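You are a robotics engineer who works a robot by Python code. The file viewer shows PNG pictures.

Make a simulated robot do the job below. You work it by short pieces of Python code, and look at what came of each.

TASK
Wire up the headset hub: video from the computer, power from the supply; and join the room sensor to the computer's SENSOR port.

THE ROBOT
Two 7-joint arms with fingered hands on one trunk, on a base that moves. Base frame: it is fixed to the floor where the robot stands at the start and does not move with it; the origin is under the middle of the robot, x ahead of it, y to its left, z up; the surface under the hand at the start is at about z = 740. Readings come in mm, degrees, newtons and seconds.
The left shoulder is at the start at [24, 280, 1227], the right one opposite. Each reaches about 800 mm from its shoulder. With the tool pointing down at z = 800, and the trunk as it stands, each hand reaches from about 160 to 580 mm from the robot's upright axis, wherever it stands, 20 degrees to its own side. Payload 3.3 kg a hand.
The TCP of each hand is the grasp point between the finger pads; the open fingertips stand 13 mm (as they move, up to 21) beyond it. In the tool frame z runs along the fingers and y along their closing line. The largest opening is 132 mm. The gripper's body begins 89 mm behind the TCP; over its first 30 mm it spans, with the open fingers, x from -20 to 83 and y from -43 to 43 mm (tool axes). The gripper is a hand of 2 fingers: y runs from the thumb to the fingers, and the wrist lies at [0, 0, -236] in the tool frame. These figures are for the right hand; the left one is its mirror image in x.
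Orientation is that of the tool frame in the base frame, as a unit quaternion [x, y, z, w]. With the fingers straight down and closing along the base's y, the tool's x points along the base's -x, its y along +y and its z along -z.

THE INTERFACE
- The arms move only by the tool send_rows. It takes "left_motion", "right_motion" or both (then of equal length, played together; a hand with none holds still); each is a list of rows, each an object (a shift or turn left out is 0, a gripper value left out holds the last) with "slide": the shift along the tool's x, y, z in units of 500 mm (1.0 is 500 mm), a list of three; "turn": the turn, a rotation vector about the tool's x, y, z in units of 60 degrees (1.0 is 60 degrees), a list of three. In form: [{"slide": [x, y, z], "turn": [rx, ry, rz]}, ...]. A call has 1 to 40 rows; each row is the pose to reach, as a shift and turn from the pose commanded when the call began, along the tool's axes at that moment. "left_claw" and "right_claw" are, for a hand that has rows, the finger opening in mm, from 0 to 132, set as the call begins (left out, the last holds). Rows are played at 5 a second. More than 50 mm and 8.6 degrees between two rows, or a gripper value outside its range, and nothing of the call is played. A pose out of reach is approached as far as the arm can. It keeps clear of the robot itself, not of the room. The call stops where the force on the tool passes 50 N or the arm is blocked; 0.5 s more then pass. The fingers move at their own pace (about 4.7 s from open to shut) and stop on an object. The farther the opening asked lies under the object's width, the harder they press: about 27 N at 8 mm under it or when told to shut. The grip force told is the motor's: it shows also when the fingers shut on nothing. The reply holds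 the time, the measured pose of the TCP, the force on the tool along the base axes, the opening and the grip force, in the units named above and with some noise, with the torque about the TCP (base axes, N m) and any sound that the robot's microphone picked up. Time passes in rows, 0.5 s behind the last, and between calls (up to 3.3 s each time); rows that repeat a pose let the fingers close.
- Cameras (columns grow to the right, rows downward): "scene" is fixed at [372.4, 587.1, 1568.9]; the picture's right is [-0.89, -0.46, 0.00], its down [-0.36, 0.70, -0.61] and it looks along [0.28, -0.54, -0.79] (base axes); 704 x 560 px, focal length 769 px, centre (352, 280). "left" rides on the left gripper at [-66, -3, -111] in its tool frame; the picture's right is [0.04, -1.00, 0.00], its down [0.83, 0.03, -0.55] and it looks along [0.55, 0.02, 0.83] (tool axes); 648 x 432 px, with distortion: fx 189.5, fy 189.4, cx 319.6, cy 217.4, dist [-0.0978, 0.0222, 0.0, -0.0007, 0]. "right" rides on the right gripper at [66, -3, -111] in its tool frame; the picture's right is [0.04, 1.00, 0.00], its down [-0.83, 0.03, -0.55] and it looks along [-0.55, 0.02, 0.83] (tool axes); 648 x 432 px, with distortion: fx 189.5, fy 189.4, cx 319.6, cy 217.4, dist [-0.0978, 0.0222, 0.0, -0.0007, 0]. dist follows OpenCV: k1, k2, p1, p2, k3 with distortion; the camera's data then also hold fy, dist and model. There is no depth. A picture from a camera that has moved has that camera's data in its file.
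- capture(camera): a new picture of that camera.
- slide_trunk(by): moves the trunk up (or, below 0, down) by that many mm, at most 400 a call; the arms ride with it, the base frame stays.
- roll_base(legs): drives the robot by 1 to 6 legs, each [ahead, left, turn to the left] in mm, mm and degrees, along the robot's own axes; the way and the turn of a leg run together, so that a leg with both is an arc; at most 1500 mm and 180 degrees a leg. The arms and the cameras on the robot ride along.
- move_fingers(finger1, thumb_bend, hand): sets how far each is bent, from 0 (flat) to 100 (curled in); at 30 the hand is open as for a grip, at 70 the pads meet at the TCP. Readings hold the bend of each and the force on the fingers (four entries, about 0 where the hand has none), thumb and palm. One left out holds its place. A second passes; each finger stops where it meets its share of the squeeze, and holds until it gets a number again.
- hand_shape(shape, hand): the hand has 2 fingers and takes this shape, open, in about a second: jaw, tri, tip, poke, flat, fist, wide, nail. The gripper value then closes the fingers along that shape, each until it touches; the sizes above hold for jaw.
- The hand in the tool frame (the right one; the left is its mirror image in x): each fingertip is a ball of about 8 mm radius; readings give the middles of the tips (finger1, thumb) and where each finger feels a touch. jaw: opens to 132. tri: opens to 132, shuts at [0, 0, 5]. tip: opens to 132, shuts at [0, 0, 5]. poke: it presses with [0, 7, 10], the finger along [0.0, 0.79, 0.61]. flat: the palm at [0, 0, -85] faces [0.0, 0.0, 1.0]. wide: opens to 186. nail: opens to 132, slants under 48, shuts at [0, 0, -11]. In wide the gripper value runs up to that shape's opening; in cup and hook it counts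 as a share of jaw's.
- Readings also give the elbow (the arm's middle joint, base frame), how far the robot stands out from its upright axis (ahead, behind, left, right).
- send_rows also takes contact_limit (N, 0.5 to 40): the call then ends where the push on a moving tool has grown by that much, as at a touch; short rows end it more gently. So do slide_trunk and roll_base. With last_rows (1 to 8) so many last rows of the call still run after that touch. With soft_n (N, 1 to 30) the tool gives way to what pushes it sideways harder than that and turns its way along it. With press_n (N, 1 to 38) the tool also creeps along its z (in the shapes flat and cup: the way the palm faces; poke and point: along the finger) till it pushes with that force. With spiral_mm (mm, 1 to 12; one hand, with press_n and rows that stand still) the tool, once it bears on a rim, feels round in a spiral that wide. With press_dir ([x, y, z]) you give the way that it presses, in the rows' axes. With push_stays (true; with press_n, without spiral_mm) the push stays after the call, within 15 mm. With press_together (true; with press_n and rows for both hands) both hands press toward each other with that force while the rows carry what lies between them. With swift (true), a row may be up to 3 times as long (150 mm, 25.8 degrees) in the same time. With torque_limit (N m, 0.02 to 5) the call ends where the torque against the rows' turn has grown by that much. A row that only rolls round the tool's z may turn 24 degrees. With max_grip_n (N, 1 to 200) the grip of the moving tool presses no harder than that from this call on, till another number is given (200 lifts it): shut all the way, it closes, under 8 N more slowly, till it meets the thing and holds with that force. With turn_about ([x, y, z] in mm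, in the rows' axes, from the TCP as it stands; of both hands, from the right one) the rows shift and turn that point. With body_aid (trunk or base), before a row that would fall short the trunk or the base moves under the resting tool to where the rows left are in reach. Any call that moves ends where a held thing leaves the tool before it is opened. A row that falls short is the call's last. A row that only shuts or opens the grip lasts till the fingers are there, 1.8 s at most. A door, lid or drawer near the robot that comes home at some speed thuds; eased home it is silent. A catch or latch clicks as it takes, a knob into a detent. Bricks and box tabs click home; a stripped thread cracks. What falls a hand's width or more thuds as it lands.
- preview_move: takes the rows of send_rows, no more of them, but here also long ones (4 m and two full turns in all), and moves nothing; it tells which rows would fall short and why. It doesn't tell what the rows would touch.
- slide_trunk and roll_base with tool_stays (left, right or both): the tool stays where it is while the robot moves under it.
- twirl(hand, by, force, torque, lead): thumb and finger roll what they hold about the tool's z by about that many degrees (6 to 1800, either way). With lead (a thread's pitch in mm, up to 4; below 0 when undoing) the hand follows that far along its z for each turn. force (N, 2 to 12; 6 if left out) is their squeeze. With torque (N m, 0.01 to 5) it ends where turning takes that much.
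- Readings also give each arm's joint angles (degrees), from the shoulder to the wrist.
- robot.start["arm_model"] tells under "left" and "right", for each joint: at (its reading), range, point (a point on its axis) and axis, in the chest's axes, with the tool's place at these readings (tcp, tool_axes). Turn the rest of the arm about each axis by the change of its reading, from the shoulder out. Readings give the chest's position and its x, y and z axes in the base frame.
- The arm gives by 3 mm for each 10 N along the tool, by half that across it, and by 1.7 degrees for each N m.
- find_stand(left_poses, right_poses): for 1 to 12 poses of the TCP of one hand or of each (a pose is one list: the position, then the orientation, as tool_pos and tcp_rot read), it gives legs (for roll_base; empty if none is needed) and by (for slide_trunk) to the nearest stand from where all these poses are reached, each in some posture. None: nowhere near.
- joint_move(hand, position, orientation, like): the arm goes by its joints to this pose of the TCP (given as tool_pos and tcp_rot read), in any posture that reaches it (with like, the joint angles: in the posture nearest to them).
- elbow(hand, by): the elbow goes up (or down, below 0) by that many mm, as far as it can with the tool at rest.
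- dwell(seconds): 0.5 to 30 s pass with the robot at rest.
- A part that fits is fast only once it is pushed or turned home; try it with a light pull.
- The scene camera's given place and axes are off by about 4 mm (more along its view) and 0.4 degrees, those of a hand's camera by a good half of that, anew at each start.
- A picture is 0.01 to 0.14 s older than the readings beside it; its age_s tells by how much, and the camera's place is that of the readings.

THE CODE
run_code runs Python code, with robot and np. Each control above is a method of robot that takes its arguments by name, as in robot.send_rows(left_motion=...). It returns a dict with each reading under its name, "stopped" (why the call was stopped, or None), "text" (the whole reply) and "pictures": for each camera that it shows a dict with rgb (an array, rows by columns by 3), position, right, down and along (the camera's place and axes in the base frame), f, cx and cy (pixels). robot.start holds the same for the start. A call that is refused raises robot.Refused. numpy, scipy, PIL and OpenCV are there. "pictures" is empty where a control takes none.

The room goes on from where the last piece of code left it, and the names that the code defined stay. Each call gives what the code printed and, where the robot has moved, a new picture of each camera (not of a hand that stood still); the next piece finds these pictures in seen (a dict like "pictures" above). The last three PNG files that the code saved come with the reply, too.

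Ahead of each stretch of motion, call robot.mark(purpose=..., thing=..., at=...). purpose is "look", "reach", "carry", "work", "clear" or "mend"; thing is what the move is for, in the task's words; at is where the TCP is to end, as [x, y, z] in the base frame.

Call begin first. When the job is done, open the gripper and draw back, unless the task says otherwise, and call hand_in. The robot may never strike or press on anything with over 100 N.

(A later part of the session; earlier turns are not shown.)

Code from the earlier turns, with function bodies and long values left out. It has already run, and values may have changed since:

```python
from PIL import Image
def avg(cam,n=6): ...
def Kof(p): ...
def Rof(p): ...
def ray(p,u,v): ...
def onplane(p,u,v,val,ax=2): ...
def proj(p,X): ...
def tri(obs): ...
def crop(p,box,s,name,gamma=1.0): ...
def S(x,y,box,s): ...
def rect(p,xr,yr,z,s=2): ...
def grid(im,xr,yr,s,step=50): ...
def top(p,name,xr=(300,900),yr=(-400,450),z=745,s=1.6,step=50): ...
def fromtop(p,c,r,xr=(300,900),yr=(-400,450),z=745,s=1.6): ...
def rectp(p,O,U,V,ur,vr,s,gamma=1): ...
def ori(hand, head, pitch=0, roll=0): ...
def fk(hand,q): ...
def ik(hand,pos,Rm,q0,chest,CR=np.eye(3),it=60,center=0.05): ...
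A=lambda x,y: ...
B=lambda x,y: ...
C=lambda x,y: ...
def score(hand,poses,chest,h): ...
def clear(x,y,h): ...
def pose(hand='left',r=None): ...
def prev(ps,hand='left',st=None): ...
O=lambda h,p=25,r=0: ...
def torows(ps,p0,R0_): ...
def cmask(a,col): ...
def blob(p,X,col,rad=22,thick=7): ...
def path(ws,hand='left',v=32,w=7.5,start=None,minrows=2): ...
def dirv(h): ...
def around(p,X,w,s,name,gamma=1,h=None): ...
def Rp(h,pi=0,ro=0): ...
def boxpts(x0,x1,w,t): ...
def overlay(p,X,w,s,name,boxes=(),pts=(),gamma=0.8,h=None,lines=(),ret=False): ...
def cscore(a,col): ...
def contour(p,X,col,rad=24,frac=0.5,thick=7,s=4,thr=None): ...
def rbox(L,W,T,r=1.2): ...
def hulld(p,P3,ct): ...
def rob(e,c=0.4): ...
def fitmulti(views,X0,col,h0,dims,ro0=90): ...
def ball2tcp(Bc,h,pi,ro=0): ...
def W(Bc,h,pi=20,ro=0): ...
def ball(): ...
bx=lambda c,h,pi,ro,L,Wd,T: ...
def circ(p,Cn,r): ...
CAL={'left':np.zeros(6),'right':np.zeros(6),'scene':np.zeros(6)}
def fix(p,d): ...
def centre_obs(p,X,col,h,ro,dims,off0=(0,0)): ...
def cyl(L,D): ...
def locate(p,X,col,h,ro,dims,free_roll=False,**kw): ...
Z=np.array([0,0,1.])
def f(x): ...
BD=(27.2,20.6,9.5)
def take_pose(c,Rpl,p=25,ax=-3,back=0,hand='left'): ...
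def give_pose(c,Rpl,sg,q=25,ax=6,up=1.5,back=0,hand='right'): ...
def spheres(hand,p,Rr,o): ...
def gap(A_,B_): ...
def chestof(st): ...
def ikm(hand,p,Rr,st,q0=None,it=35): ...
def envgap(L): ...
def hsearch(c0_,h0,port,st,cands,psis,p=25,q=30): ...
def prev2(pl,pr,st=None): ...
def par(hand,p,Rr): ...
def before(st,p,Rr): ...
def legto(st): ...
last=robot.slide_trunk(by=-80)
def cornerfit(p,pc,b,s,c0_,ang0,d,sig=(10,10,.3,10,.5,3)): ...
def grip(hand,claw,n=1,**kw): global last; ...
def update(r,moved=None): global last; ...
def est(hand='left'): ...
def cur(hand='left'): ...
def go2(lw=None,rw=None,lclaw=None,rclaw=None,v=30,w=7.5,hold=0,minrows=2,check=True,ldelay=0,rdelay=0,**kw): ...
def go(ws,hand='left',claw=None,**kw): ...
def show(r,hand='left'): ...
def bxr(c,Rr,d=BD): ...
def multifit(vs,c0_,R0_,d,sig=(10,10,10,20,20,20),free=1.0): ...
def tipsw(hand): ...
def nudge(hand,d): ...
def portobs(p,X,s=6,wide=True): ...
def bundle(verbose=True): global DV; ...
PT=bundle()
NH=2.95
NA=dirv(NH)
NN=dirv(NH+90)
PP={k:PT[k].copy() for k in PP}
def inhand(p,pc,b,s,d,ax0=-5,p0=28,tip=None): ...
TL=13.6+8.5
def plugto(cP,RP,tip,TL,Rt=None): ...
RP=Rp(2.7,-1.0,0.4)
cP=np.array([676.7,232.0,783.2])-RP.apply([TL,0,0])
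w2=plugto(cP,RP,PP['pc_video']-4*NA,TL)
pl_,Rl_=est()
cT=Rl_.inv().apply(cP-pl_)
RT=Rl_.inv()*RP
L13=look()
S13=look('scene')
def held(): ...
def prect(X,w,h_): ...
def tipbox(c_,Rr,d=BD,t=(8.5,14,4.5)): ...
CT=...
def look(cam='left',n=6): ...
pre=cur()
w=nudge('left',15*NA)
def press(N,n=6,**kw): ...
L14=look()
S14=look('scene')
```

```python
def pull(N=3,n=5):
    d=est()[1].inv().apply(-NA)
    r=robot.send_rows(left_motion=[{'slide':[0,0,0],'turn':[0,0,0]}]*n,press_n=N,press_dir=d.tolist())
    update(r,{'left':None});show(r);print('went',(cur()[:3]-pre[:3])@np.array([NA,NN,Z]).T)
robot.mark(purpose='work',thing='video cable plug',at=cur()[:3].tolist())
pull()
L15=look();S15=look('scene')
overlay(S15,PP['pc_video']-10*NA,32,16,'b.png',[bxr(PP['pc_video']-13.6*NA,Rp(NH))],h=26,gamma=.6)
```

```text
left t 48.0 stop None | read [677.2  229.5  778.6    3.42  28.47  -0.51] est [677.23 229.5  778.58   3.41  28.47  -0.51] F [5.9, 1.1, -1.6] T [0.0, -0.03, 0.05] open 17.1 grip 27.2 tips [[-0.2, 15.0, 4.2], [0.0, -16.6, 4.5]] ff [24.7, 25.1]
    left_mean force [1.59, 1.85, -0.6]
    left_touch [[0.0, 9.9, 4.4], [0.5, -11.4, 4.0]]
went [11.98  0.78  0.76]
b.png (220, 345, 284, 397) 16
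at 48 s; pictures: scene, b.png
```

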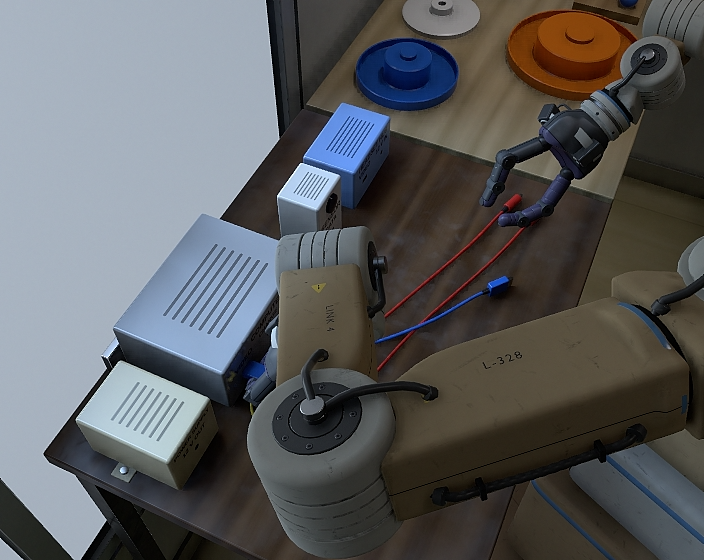

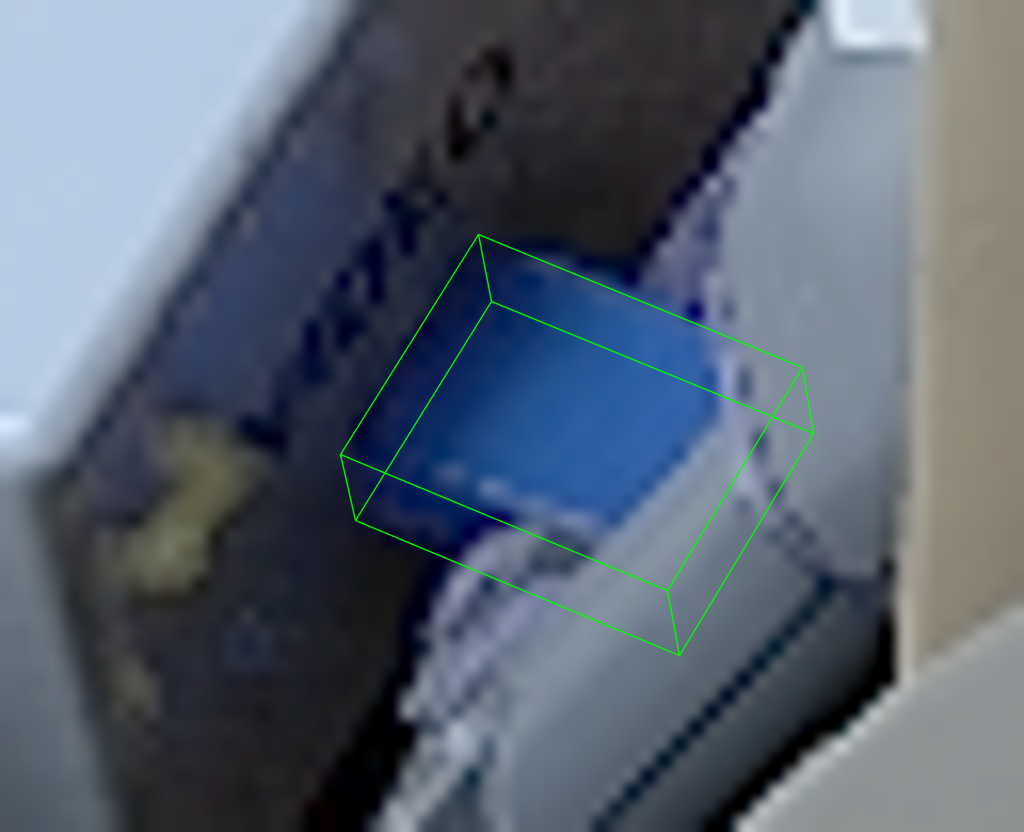

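```python
R15=look('right');cB1,hB1=locate(R15,PT['B1'],'b',-126,90,BD)
cB1=np.array([484.4,-38.3,750.3]);hB1=-126
Hc=np.array([525,-45,825.]);HR=Rp(-80,0,-40)
wp=take_pose(Hc,HR,28,back=60,ax=-20)
lw=[nudge('left',-10*NA+35*Z),np.r_[620,150,880,-25,28,-10],par('left',*wp)]
gp=give_pose(cB1,Rp(hB1,0,-90),-1,30,back=28,ax=8)
rw=[par('right',*gp)]
print(lw,rw,min(envgap(spheres('left',*q,32)) for q in path(lw)[3:]),min(envgap(spheres('right',*q,24)) for q in path(rw,'right')))
robot.mark(purpose='clear',thing='video cable plug',at=wp[0].tolist())
go2(lw,rw,lclaw=32,rclaw=22,ldelay=3,rdelay=8,v=24,w=6.5)
R16=look('right');L16=look();S16=look('scene')
b=overlay(R16,cB1,50,10,'a.png',[bx(cB1,hB1,0,90,*BD)],h=40,gamma=0.6)
overlay(S16,PP['pc_video']-10*NA,32,16,'b.png',[bxr(PP['pc_video']-13.6*NA,Rp(NH))],h=26,gamma=.6)
```

```text
located [ 482.56  -38.01 -125.16    0.97   90.02] cost 9.3
[array([667.24, 228.99, 813.58,   3.41,  28.47,  -0.51]), array([620, 150, 880, -25,  28, -10]), array([552.56,  11.15, 868.96, -80.  ,  28.  , -40.  ])] [array([470.  , -58.12, 780.38,  54.  ,  30.  ,   0.  ])] 54.1563040398424 27.348711305964116
left t 53.9 stop None | read [552.    10.1  868.3  -79.39  27.49 -40.47] est [552.07  10.24 868.39 -79.47  27.56 -40.41] F [0.3, 0.5, -0.1] T [0.03, 0.01, 0.01] open 31.8 grip 0.0 tips [[0.0, 23.6, 4.9], [0.3, -24.8, 4.4]] ff [0.1, 0.0]
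right t 53.9 stop None | read [470.2  -58.1  780.5   53.78  29.9    0.04] est [470.14 -58.11 780.46  53.85  29.93   0.03] F [-0.1, -0.4, -0.6] T [0.01, 0.03, -0.02] open 21.6 grip 0.1 tips [[0.0, 19.3, 5.5], [-0.4, -20.0, 5.4]] ff [0.0, 0.0]
a.png (266, 150, 366, 230) 10
b.png (220, 345, 284, 397) 16
at 54 s; pictures: scene, right, left, a.png, b.png
```

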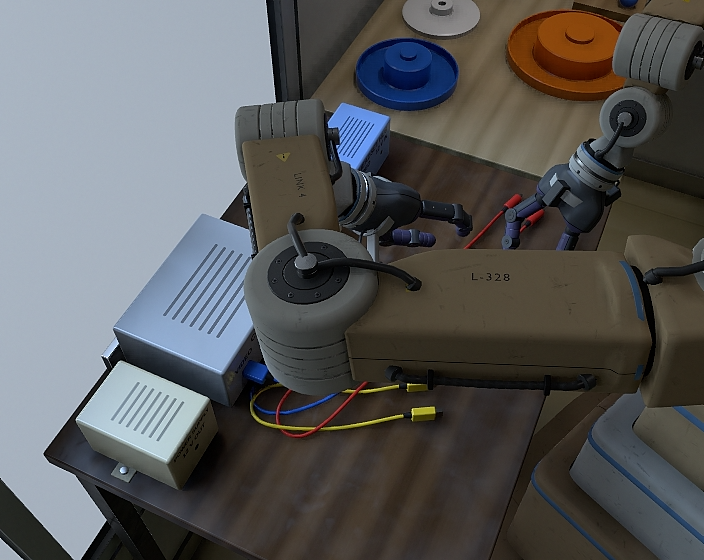

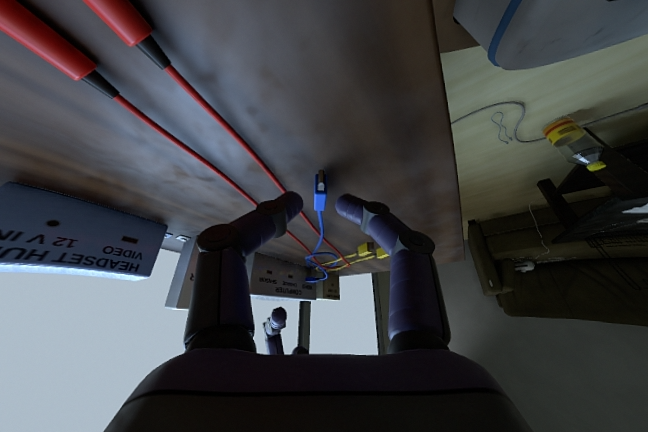

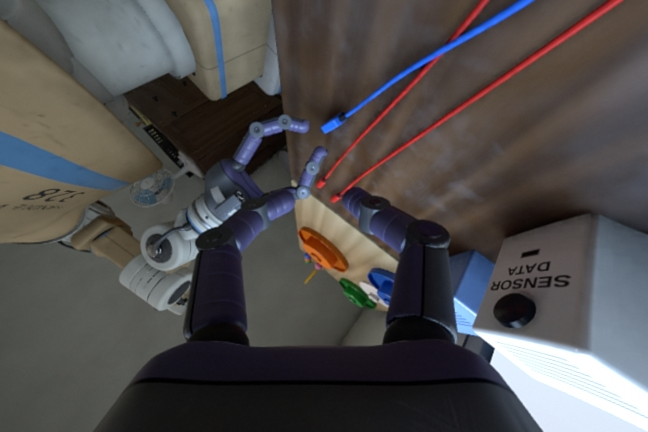

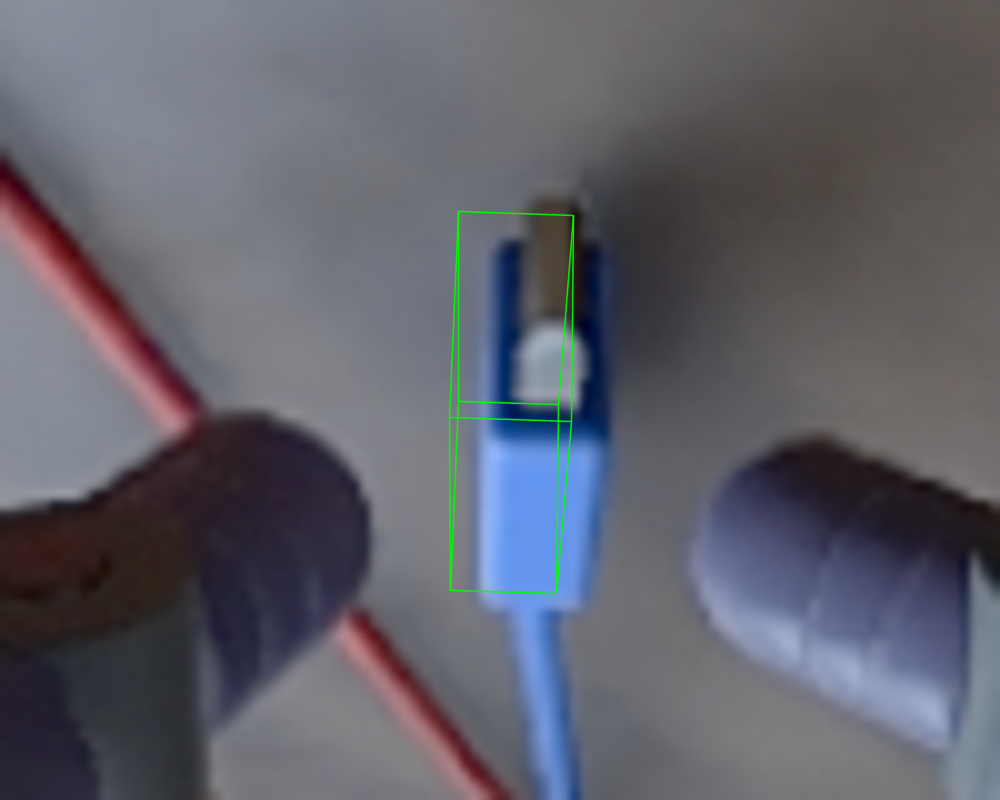

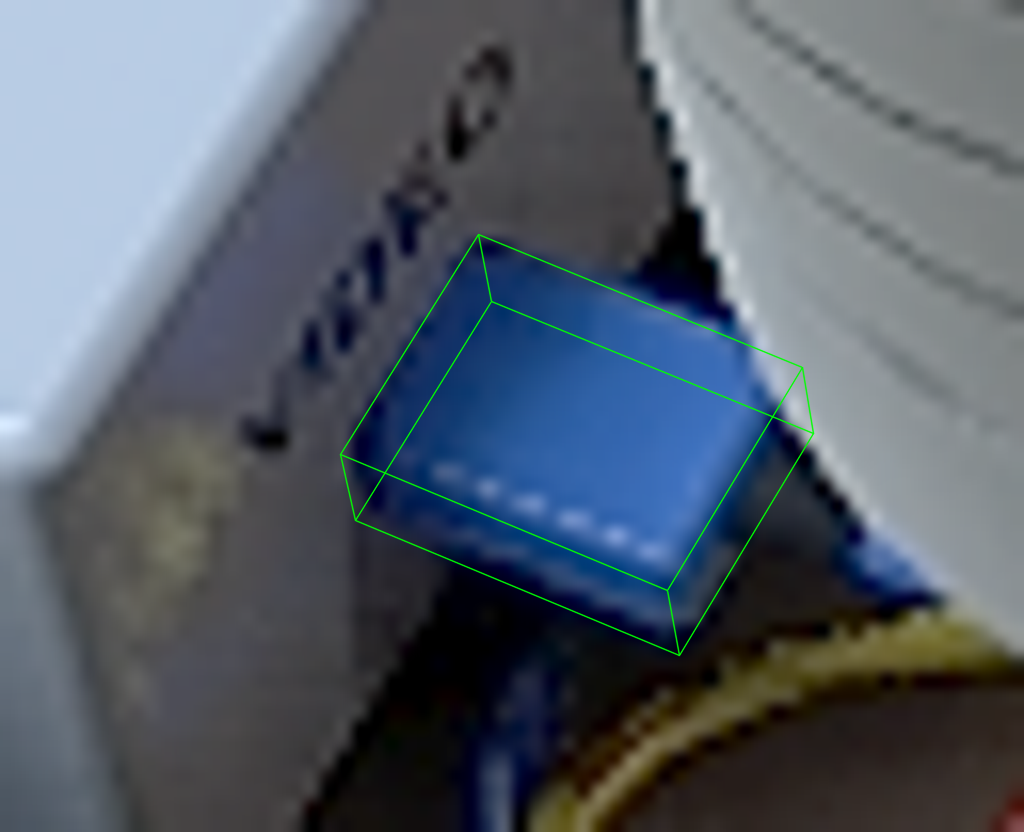

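```python
pr_,Rr_=est('right');print(proj(R16,pr_+Rr_.apply([0,-0.2,5]))[0]-S(533,537,b,10),R16['given']-R16['raw']['position'])
x2=cornerfit(R16,{(1,1,-1):(484,434),(1,1,1):(606,437),(1,-1,-1):(494,240),(1,-1,1):(606,243),(-1,1,-1):(480,608),(-1,1,1):(586,611)},b,10,cB1,[-126,0,90],BD)
locate(L16,cB1,'b',-126,90,BD)
overlay(L16,cB1+[0,0,20],50,10,'a.png',[bx(x2[:3],*x2[3:],*BD)],h=40,lines=[circ(L16,t,8.3) for t in tipsw('right')])
```

```text
[-2.94 -0.12] [ 0.39 -0.56 -0.48]
cornerfit [ 483.89  -34.08  750.22 -125.99   -0.49   89.66] [ 0.2  1.  -0.2  1.4 -0.2 -1.2  0.  -0.8  0.3 -0.2 -0.2 -0.1 -0.1  0.4
 -0.3  0.  -1.  -0.1]
located [ 482.23  -42.56 -132.82    0.82   89.99] cost 6.7
a.png (272, 91, 372, 171) 10
at 54 s; pictures: a.png
```

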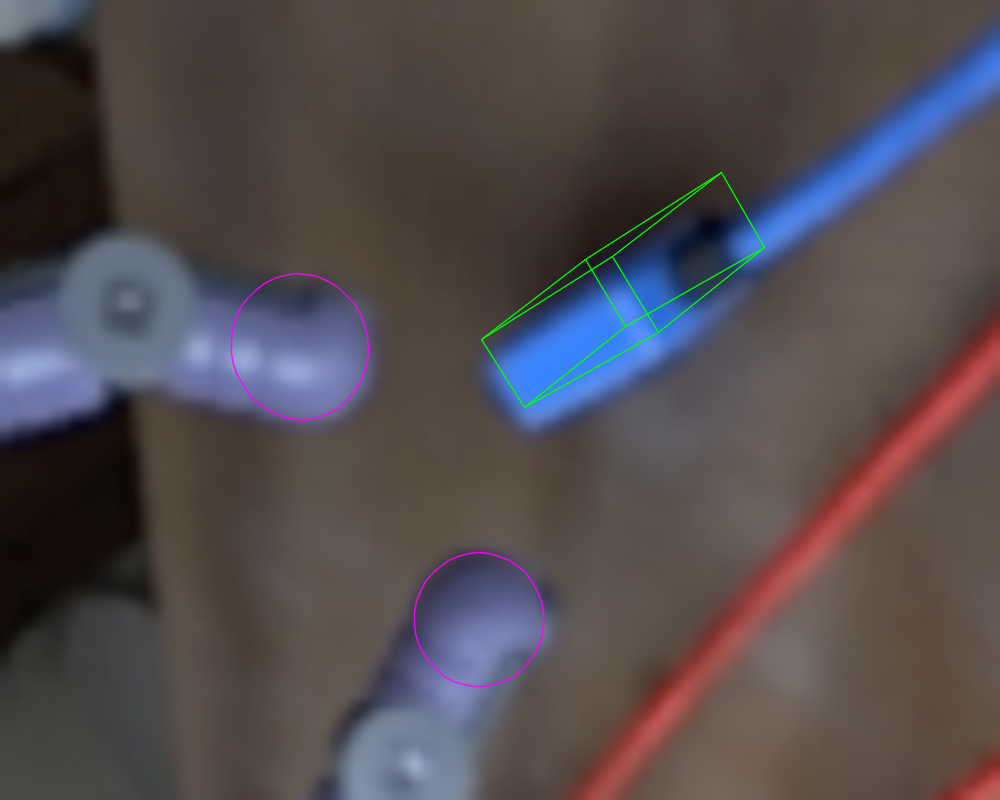

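```python
CT['right']=(CT['right'][0]+[0,-1.9,0],CT['right'][1])
def grip(hand,claw,n=1,**kw): return go([],hand,claw=claw,hold=n-1,check=False,**kw)
cB1=np.array([485,-36.7,750.3])
gp=give_pose(cB1,Rp(hB1,0,-90),-1,30,ax=6.5,up=1.8)
robot.mark(purpose='reach',thing='video cable plug',at=gp[0].tolist())
go([par('right',*gp)],'right',v=12)
grip('right',0,max_grip_n=200)
assert last['right_opening']>4 and last['right_grip_force']>5
gp=give_pose(Hc,HR,-1,30,ax=6.5,up=1.8)
robot.mark(purpose='carry',thing='video cable plug',at=gp[0].tolist())
go([cur('right')+[4,0,28,3,0,2],par('right',*gp)],'right',v=18,w=6)
R17=look('right');L17=look()
br=overlay(R17,Hc,50,10,'a.png',[bxr(Hc,HR)],h=40,gamma=0.6);bl=overlay(L17,Hc,50,10,'b.png',[bxr(Hc,HR)],h=40)
```

```text
right t 55.2 stop None | read [479.   -43.   755.7   53.75  29.85  -0.06] est [479.41 -43.56 756.12  53.89  29.94  -0.03] F [0.3, -0.5, 0.1] T [0.0, 0.01, 0.0] open 21.6 grip 0.1 tips [[0.0, 19.3, 5.5], [-0.4, -20.0, 5.4]] ff [0.0, 0.0]
right t 56.7 stop None | read [478.9  -43.2  755.7   53.75  29.85  -0.06] est [479.25 -43.45 755.99  53.85  29.91  -0.04] F [0.0, 0.5, -0.4] T [-0.03, 0.0, -0.02] open 6.3 grip 26.7 tips [[-0.3, 10.3, 3.2], [-0.6, -7.8, 4.1]] ff [25.3, 25.2]
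    right_mean force [0.15, 0.19, 0.05]
    right_touch [[-0.3, 7.0, 4.3], [-0.7, -2.9, 3.9]]
right t 60.3 stop None | read [522.   -53.8  828.4  100.21  30.05 -50.27] est [521.98 -54.09 828.58 100.14  30.03 -50.18] F [0.1, 0.3, 0.0] T [0.02, 0.0, 0.03] open 6.3 grip 27.3 tips [[-0.3, 10.3, 3.2], [-0.6, -7.8, 4.1]] ff [25.2, 25.1]
    right_touch [[-0.2, 7.0, 4.2], [0.1, -3.0, 4.5]]
a.png (268, 165, 368, 245) 10
b.png (268, 143, 368, 223) 10
at 61 s; pictures: scene, right, a.png, b.png
```

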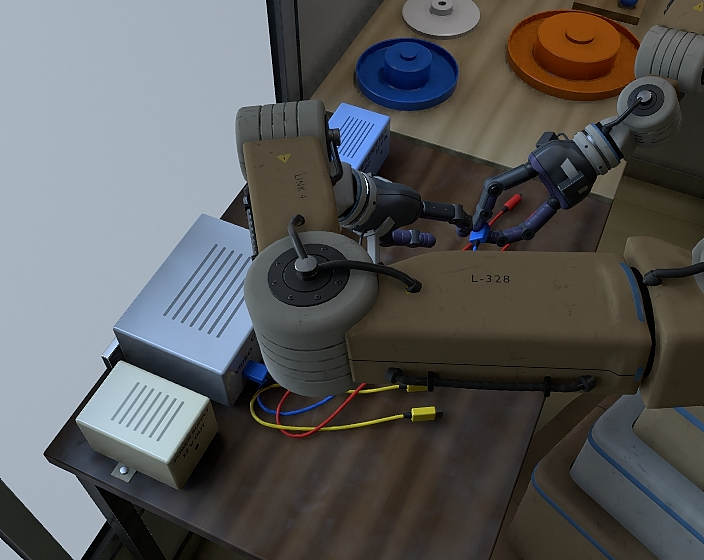

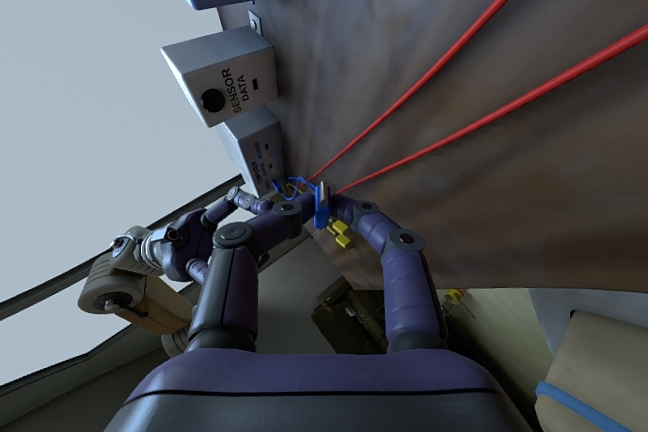

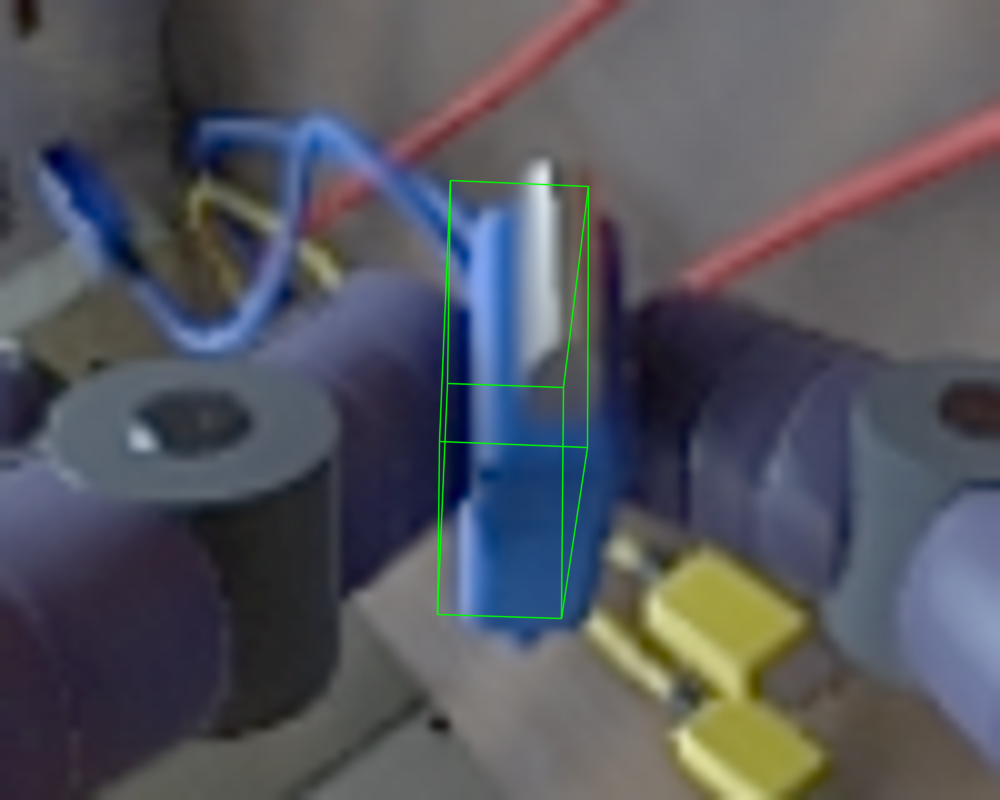

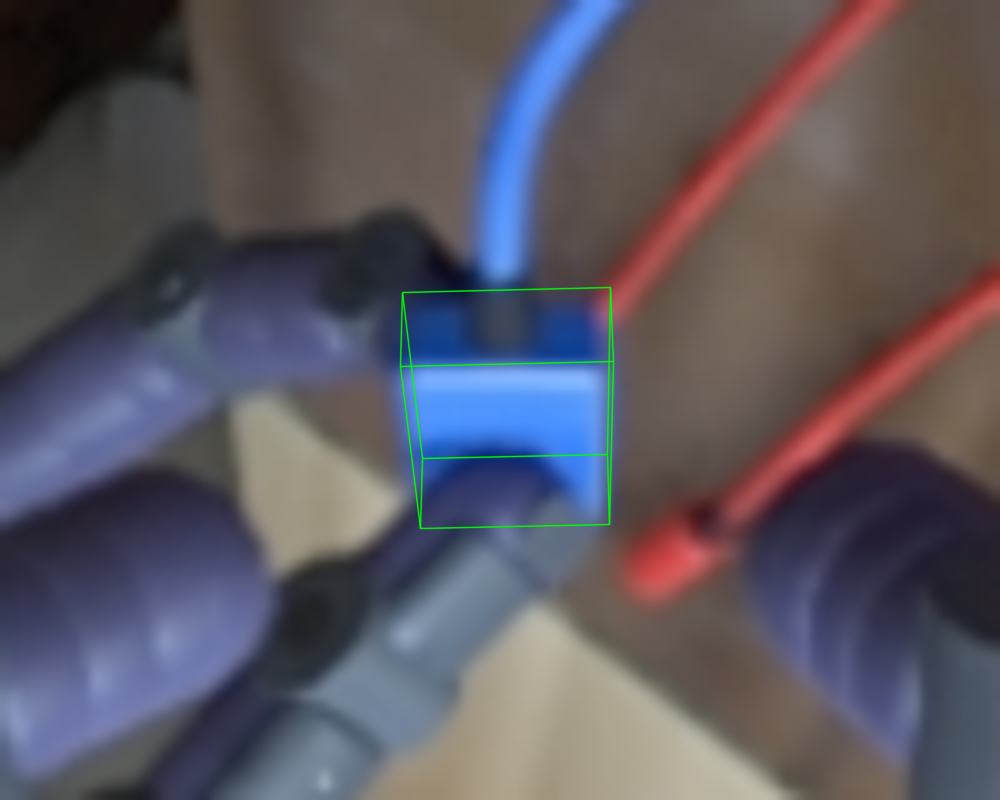

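```python
vs=[(L17,{(-1,-1,1):(400,367),(-1,1,1):(613,367),(-1,1,-1):(610,295),(-1,-1,-1):(402,296),(1,1,1):(609,524)},bl,10),
    (R17,{(1,1,1):(474,208),(1,1,-1):(620,214),(1,-1,1):(466,472),(1,-1,-1):(616,476),(-1,-1,1):(458,628),(-1,-1,-1):(586,632)},br,10)]
cP,RP=multifit(vs,Hc,HR,BD,sig=(10,10,10,2,2,10));print(HR.inv().apply(cP-Hc))
ws=[par('left',*take_pose(cP,RP,28,back=12,ax=-12)),par('left',*take_pose(cP,RP,28,ax=-3.5))]
robot.mark(purpose='reach',thing='video cable plug',at=ws[-1][:3].tolist())
go(ws,v=14,w=4)
R18=look('right');L18=look()
def pair(ims,name): Image.fromarray(np.hstack(ims)).save(name)
pair([overlay(R18,cP,36,10,'',[bxr(cP,RP)],h=45,gamma=0.6,lines=[circ(R18,t,8.3) for t in tipsw('left')],ret=True),overlay(L18,cP,40,10,'',[bxr(cP,RP)],h=45,lines=[circ(L18,t,8.3) for t in tipsw('left')],ret=True)],'a.png')
```

```text
fit [-0.34 -0.83 -0.06 -0.11  0.42 -1.49 -1.92  0.96 -0.47] res [ 0.2  0.1  0.1 -0.2  0.  -0.7  0.2 -0.6 -1.2  0.5  0.7 -0.9 -0.9 -0.8
  0.2 -0.1 -0.1  0.3  0.2  0.5 -0.7  0.6 -0.  -0.1 -0.  -0.1  0.2 -0.1
 -1.9  1.  -0.5]
[ 0.76 -0.32 -0.35]
left t 62.5 stop None | read [526.5  -40.5  829.   -81.78  28.77 -39.93] est [526.56 -39.88 828.49 -81.89  28.81 -40.05] F [0.3, 0.1, 0.6] T [-0.01, -0.02, 0.0] open 31.8 grip 0.1 tips [[0.0, 23.6, 4.9], [0.3, -24.8, 4.4]] ff [0.0, 0.0]
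at 63 s; pictures: scene, left, a.png
```

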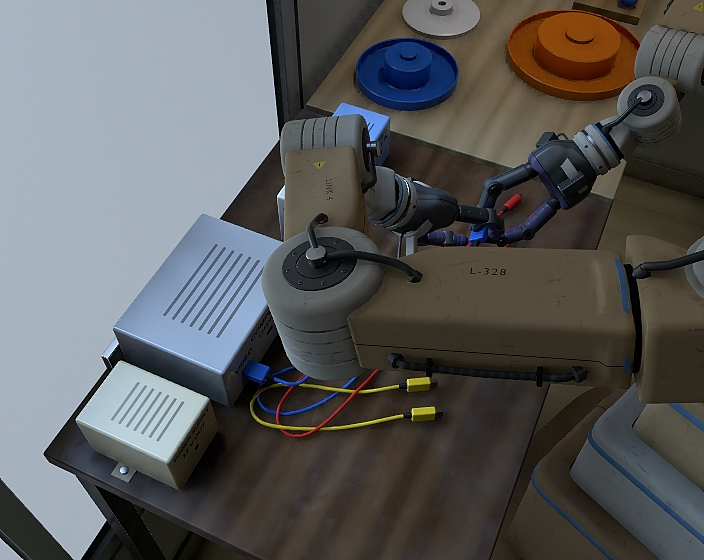

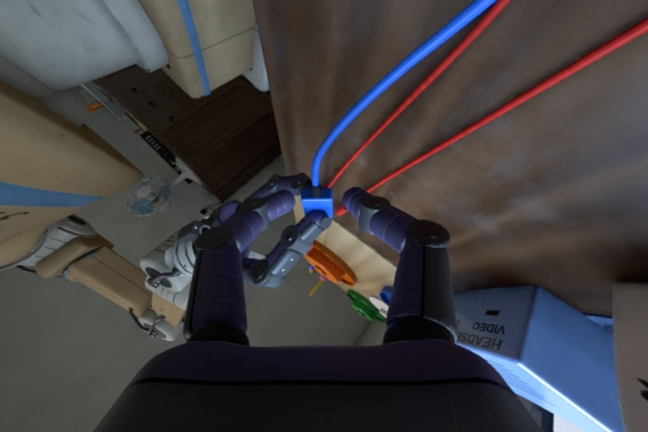

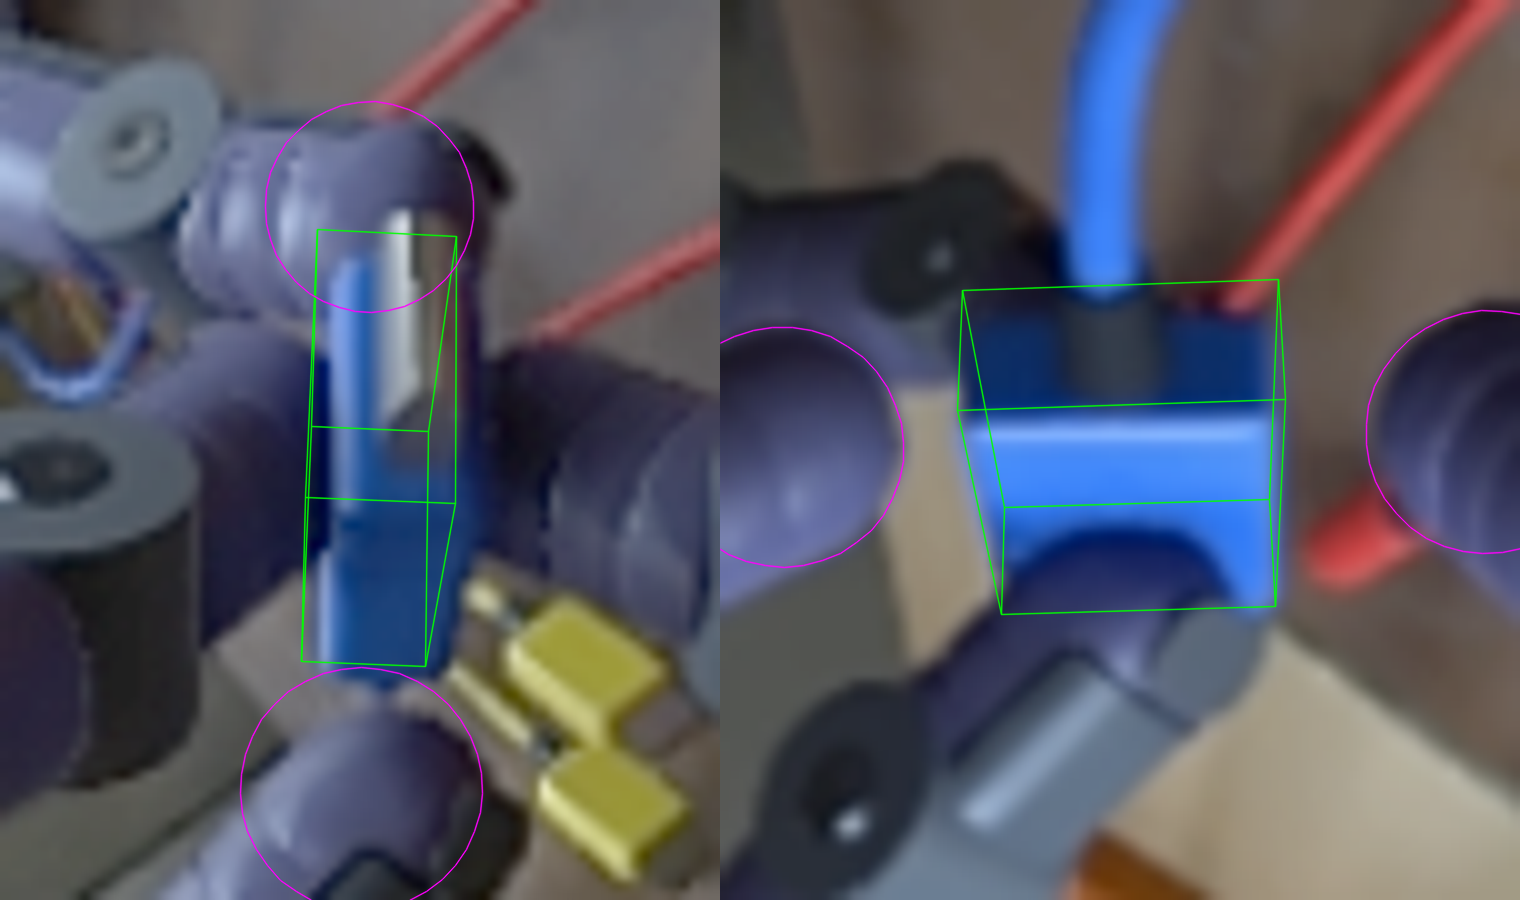

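```python
go([nudge('left',RP.apply([0,-1,0]))],claw=0,minrows=1,hold=5)
assert 15<last['left_opening']<21
rz=est('right')[1].apply([0,0,1])
park=np.array([480,-305,880,60,30,0.])
rw=[nudge('right',RP.apply([22,0,0])-10*rz),nudge('right',RP.apply([50,0,0])-35*rz),park]
pl_,Rl_=est();RP=Rl_*ori('left',0,28,0).inv();cP=pl_+Rl_.apply([0,0,4.6])-RP.apply([-4.8,-0.6,0])
cT=Rl_.inv().apply(cP-pl_);RT=Rl_.inv()*RP
w2=plugto(cP,RP,PP['hub_video']-12*NA,TL)
lw=[np.r_[600,-100,812,-30,28,-14],w2]
pL=[est()]*8+path(lw,'left',18,6);pR=[est('right')]*3+path(rw,'right',18,6)
print(len(pL),len(pR),[round(gap(spheres('left',*pL[min(i,len(pL)-1)],18),spheres('right',*pR[min(i,len(pR)-1)],24))) for i in range(28)],min(envgap(spheres('right',*q,24)) for q in pR),min(envgap(spheres('left',*q,18)) for q in pL))
robot.mark(purpose='carry',thing='video cable plug',at=w2[:3].tolist())
go2(lw,rw,rclaw=24,ldelay=8,rdelay=3,v=18,w=6)
L19=look();S19=look('scene');R19=look('right')
def portview(p,k,wh,name='a.png',back=12,**kw):
    X=PP[k]-back*NA;u,v=proj(p,X)[0]
    pair([overlay(p,X,24,15,'',h=30,ret=True,**kw),overlay(p,X,24,15,'',[bxr(*held(),HD)],h=30,lines=[prect(PP[k],*wh)],ret=True,**kw)],name);return (int(u-24),int(v-30))
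HD=BD
b=portview(L19,'hub_video',(15.3,5.9),back=20)
overlay(R19,PP['hub_video']-20*NA,36,14,'b.png',[bxr(*held()),tipbox(*held())],h=26,lines=[prect(PP['hub_video'],15.3,5.9)],gamma=.6)
```

```text
left t 64.9 stop None | read [526.4  -40.6  828.7  -81.78  28.77 -39.93] est [525.96 -40.15 829.02 -81.86  28.8  -40.02] F [-1.0, -1.1, -0.6] T [0.0, 0.02, 0.02] open 16.5 grip 26.8 tips [[0.0, 16.3, 4.4], [0.5, -15.7, 3.7]] ff [24.8, 24.9]
    left_mean force [-0.79, -0.59, 0.19]
    left_touch [[0.5, 11.9, 4.7], [0.6, -9.5, 4.1]]
26 22 [11, 11, 11, 12, 20, 32, 47, 63, 76, 86, 94, 104, 114, 124, 133, 141, 148, 153, 160, 168, 174, 180, 179, 168, 163, 161, 161, 161] 34.7153138190354 23.876132223486593
left t 71.9 stop None | read [ 676.   -116.4   776.7     2.58   28.02   -0.05] est [ 676.29 -116.28  776.76    2.65   28.01   -0.04] F [-0.3, 0.3, 0.3] T [-0.01, 0.01, -0.02] open 16.3 grip 27.0 tips [[0.0, 16.3, 4.4], [0.5, -15.7, 3.7]] ff [25.4, 25.4]
    left_touch [[0.2, 12.3, 5.0], [-0.6, -9.0, 4.2]]
right t 71.9 stop None | read [ 481.9  -306.8   881.     59.9    29.94   -0.27] est [ 481.56 -306.48  880.82   59.92   29.95   -0.22] F [0.3, 0.1, -0.3] T [-0.02, 0.0, 0.01] open 25.4 grip 0.2 tips [[0.2, 19.9, 5.1], [-0.2, -21.0, 4.6]] ff [0.0, 0.1]
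b.png (238, 198, 310, 250) 14
at 72 s; pictures: scene, right, left, a.png, b.png
```

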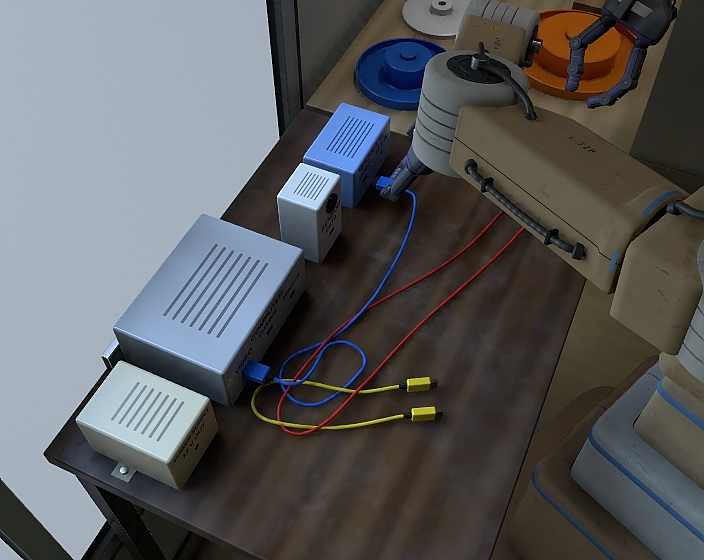

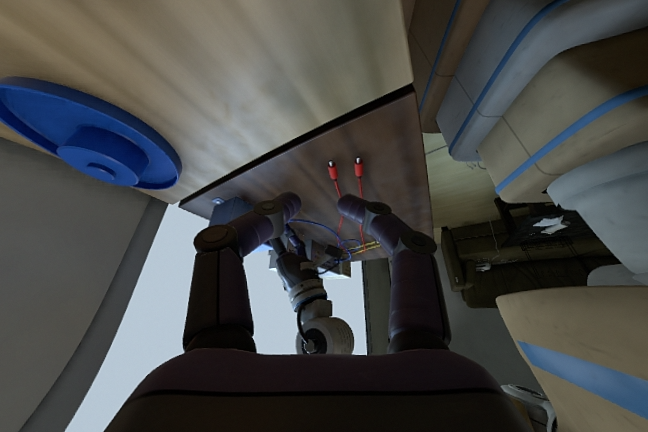

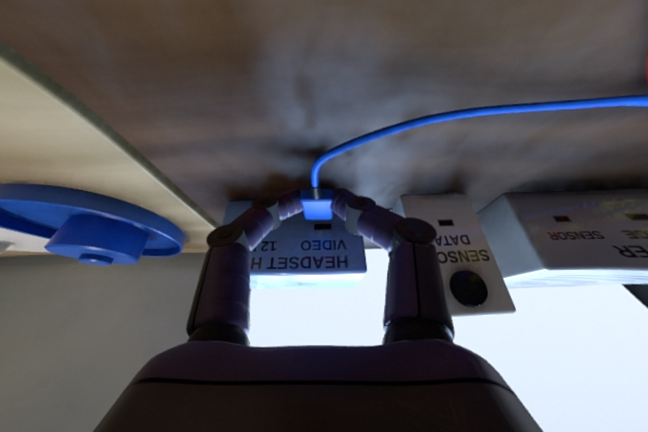

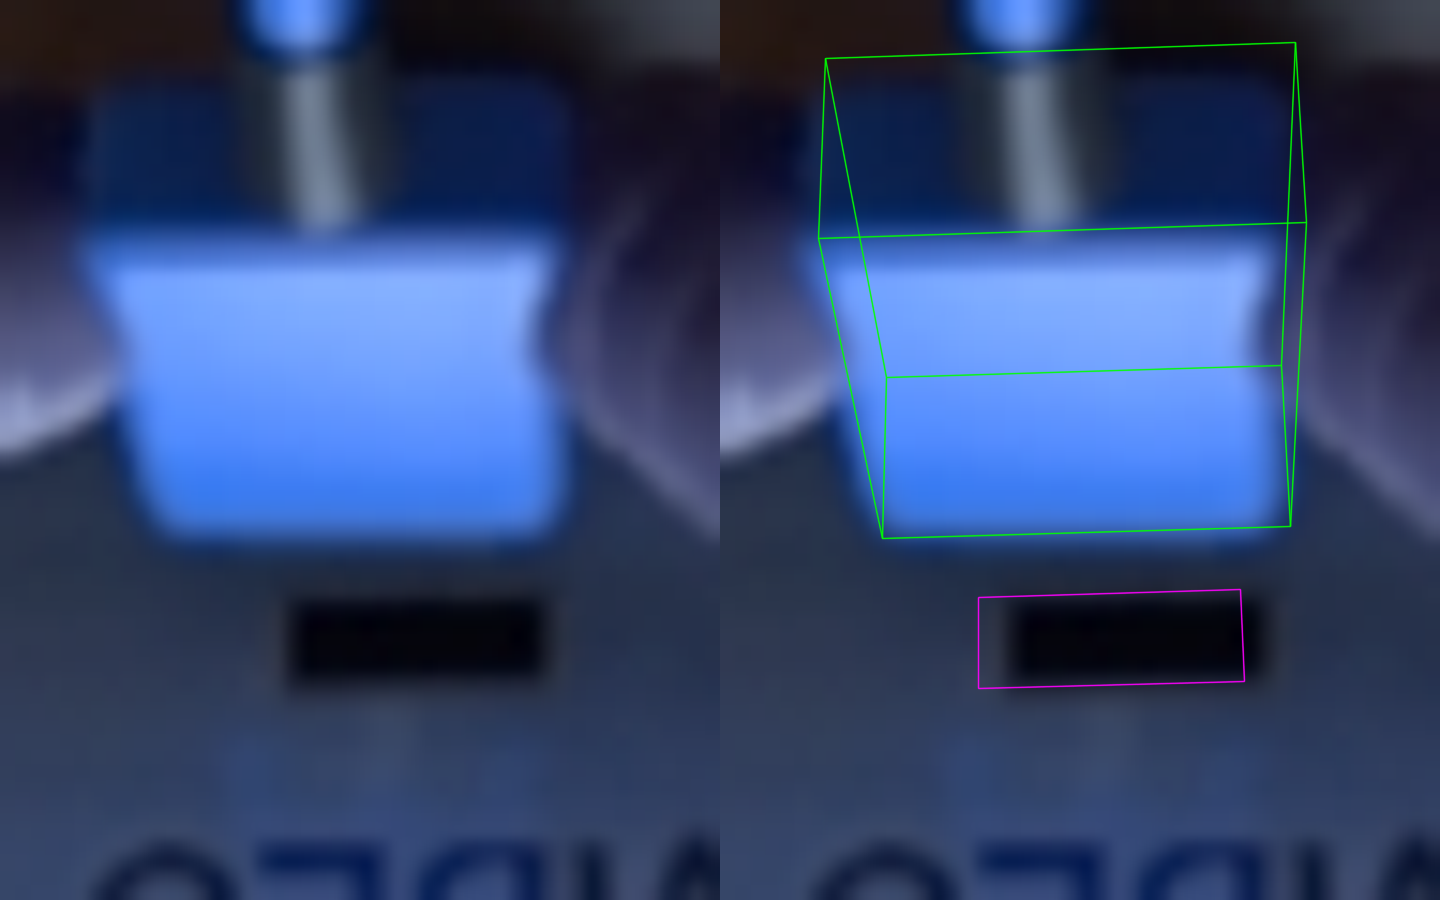

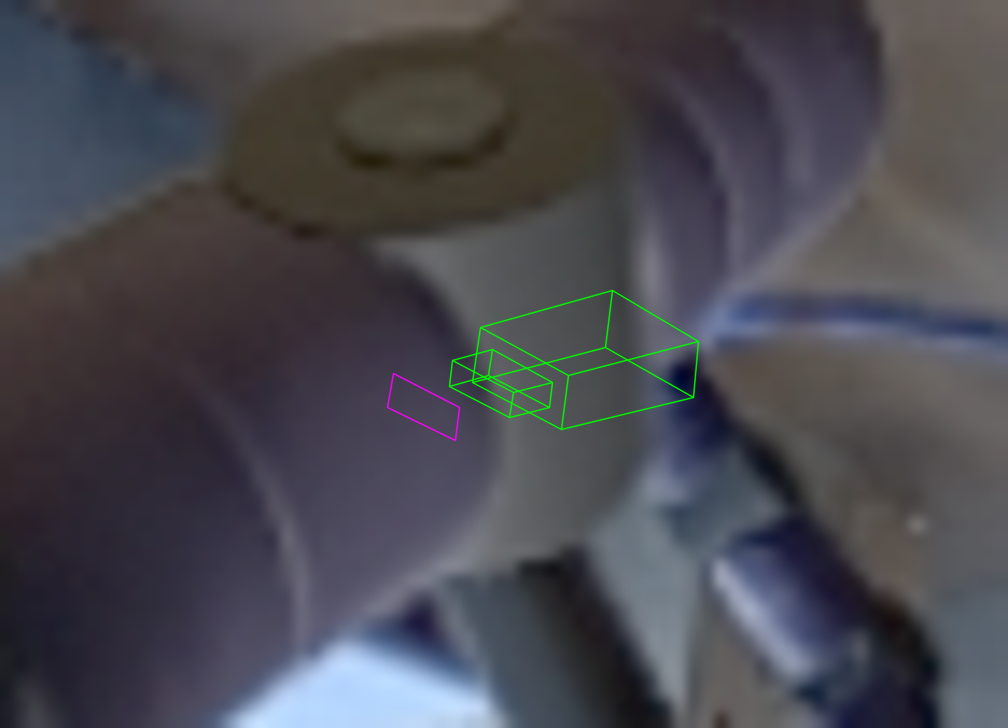

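```python
def insert(thing,gap_,dn,dz,depth=8.5,droll=0,dpitch=0,dhead=0):
    global pre
    pre=cur();pre[:3]+=dn*NN+dz*Z+gap_*NA;pre[3:]+=[dhead,dpitch,droll]   # pose at which the tip meets the face
    at=lambda d:pre+np.r_[d*NA,0,0,0]
    robot.mark(purpose='work',thing=thing,at=at(depth)[:3].tolist())
    go([at(-5),at(0),at(depth+2)],v=3,contact_limit=8)
    d=(cur()[:3]-pre[:3])@NA;print('in by',d);return d
d=insert('video cable plug',12,2.3,-0.4,droll=-0.7)
if d>2.5:
    press(20,5)
L20=look();S20=look('scene')
overlay(S20,PP['hub_video']-10*NA,32,16,'b.png',[bxr(PP['hub_video']-13.6*NA,Rp(NH))],h=26,gamma=.6)
```

```text
left t 74.3 stop stopped in row 8 (left hand): the force on the tool changed by as much as was asked; the commanded pose now lies on the row's line, as far along as the tool got | read [ 691.8  -112.9   777.6     2.56   28.     -0.64] est [ 691.65 -112.93  777.59    2.56   28.     -0.63] F [-0.2, 0.3, 1.3] T [-0.01, 0.0, 0.02] open 16.4 grip 27.0 tips [[0.0, 16.3, 4.4], [0.5, -15.7, 3.7]] ff [25.5, 26.3]
    left_touch [[0.3, 12.2, 4.8], [-0.2, -9.0, 4.2]]
    stopped in row 8 (left hand) the force on the tool changed by as much as was asked; the commanded pose now lies on the row's line, as far along as the tool got
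in by 3.5117104748095924
left t 75.6 stop None | read [ 699.1  -113.5   776.4     2.37   27.42   -0.46] est [ 699.03 -113.49  776.41    2.37   27.43   -0.46] F [-15.5, 2.5, 1.7] T [0.0, 0.03, 0.04] open 16.4 grip 27.5 tips [[0.0, 16.3, 4.4], [0.5, -15.7, 3.7]] ff [25.6, 29.2]
    left_mean force [-11.71, 1.52, 0.45]
    left_touch [[-0.7, 10.9, 4.3], [0.0, -9.9, 3.6]]
    heard snap
went [10.85 -0.69  0.06]
b.png (338, 153, 402, 205) 16
at 76 s; pictures: scene, left, b.png
```

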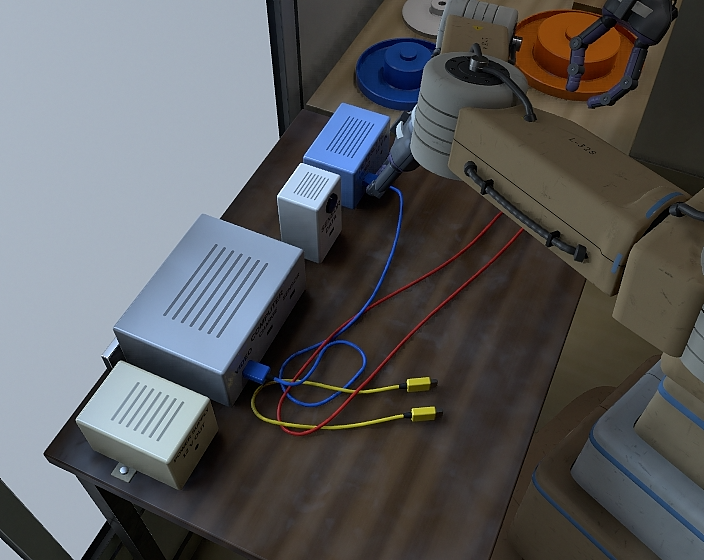

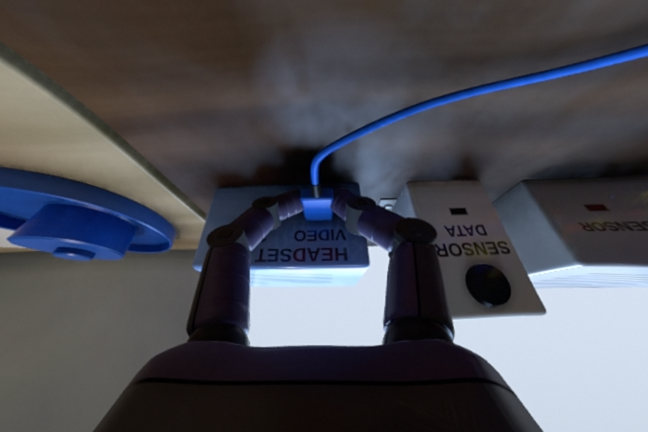

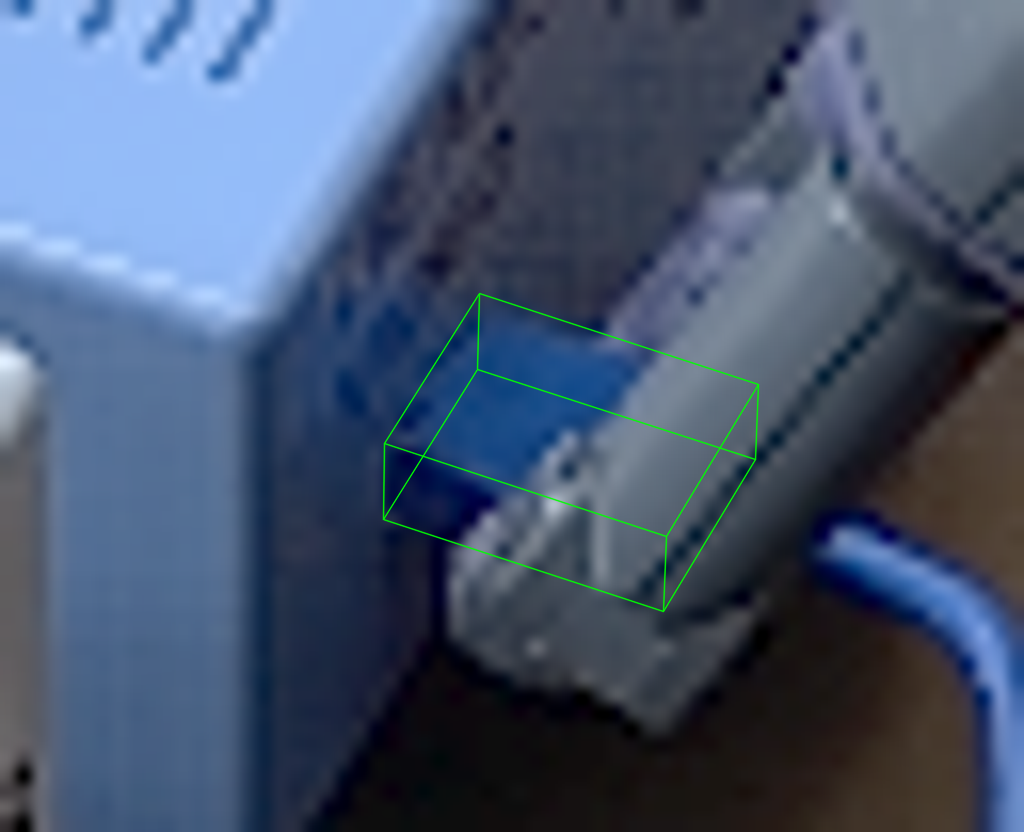

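```python
robot.mark(purpose='work',thing='video cable plug',at=cur()[:3].tolist())
pull(2)
S21=look('scene');L21=look();R21=look('right')
top(S21,'a.png',xr=(400,760),yr=(-260,400),z=744,s=2.1)
crop(S21,(235,300,455,450),6,'b.png',0.7)
```

```text
left t 76.9 stop None | read [ 695.8  -112.4   777.4     2.45   28.25   -0.62] est [ 695.83 -112.41  777.39    2.45   28.25   -0.61] F [4.8, -0.3, 0.9] T [0.0, 0.02, 0.0] open 16.4 grip 27.2 tips [[0.0, 16.3, 4.4], [0.5, -15.7, 3.7]] ff [26.2, 26.0]
    left_mean force [2.02, 0.6, 1.07]
    left_touch [[0.1, 10.8, 5.4], [0.5, -10.1, 4.1]]
went [7.72 0.56 1.03]
at 77 s; pictures: scene, a.png, b.png
```

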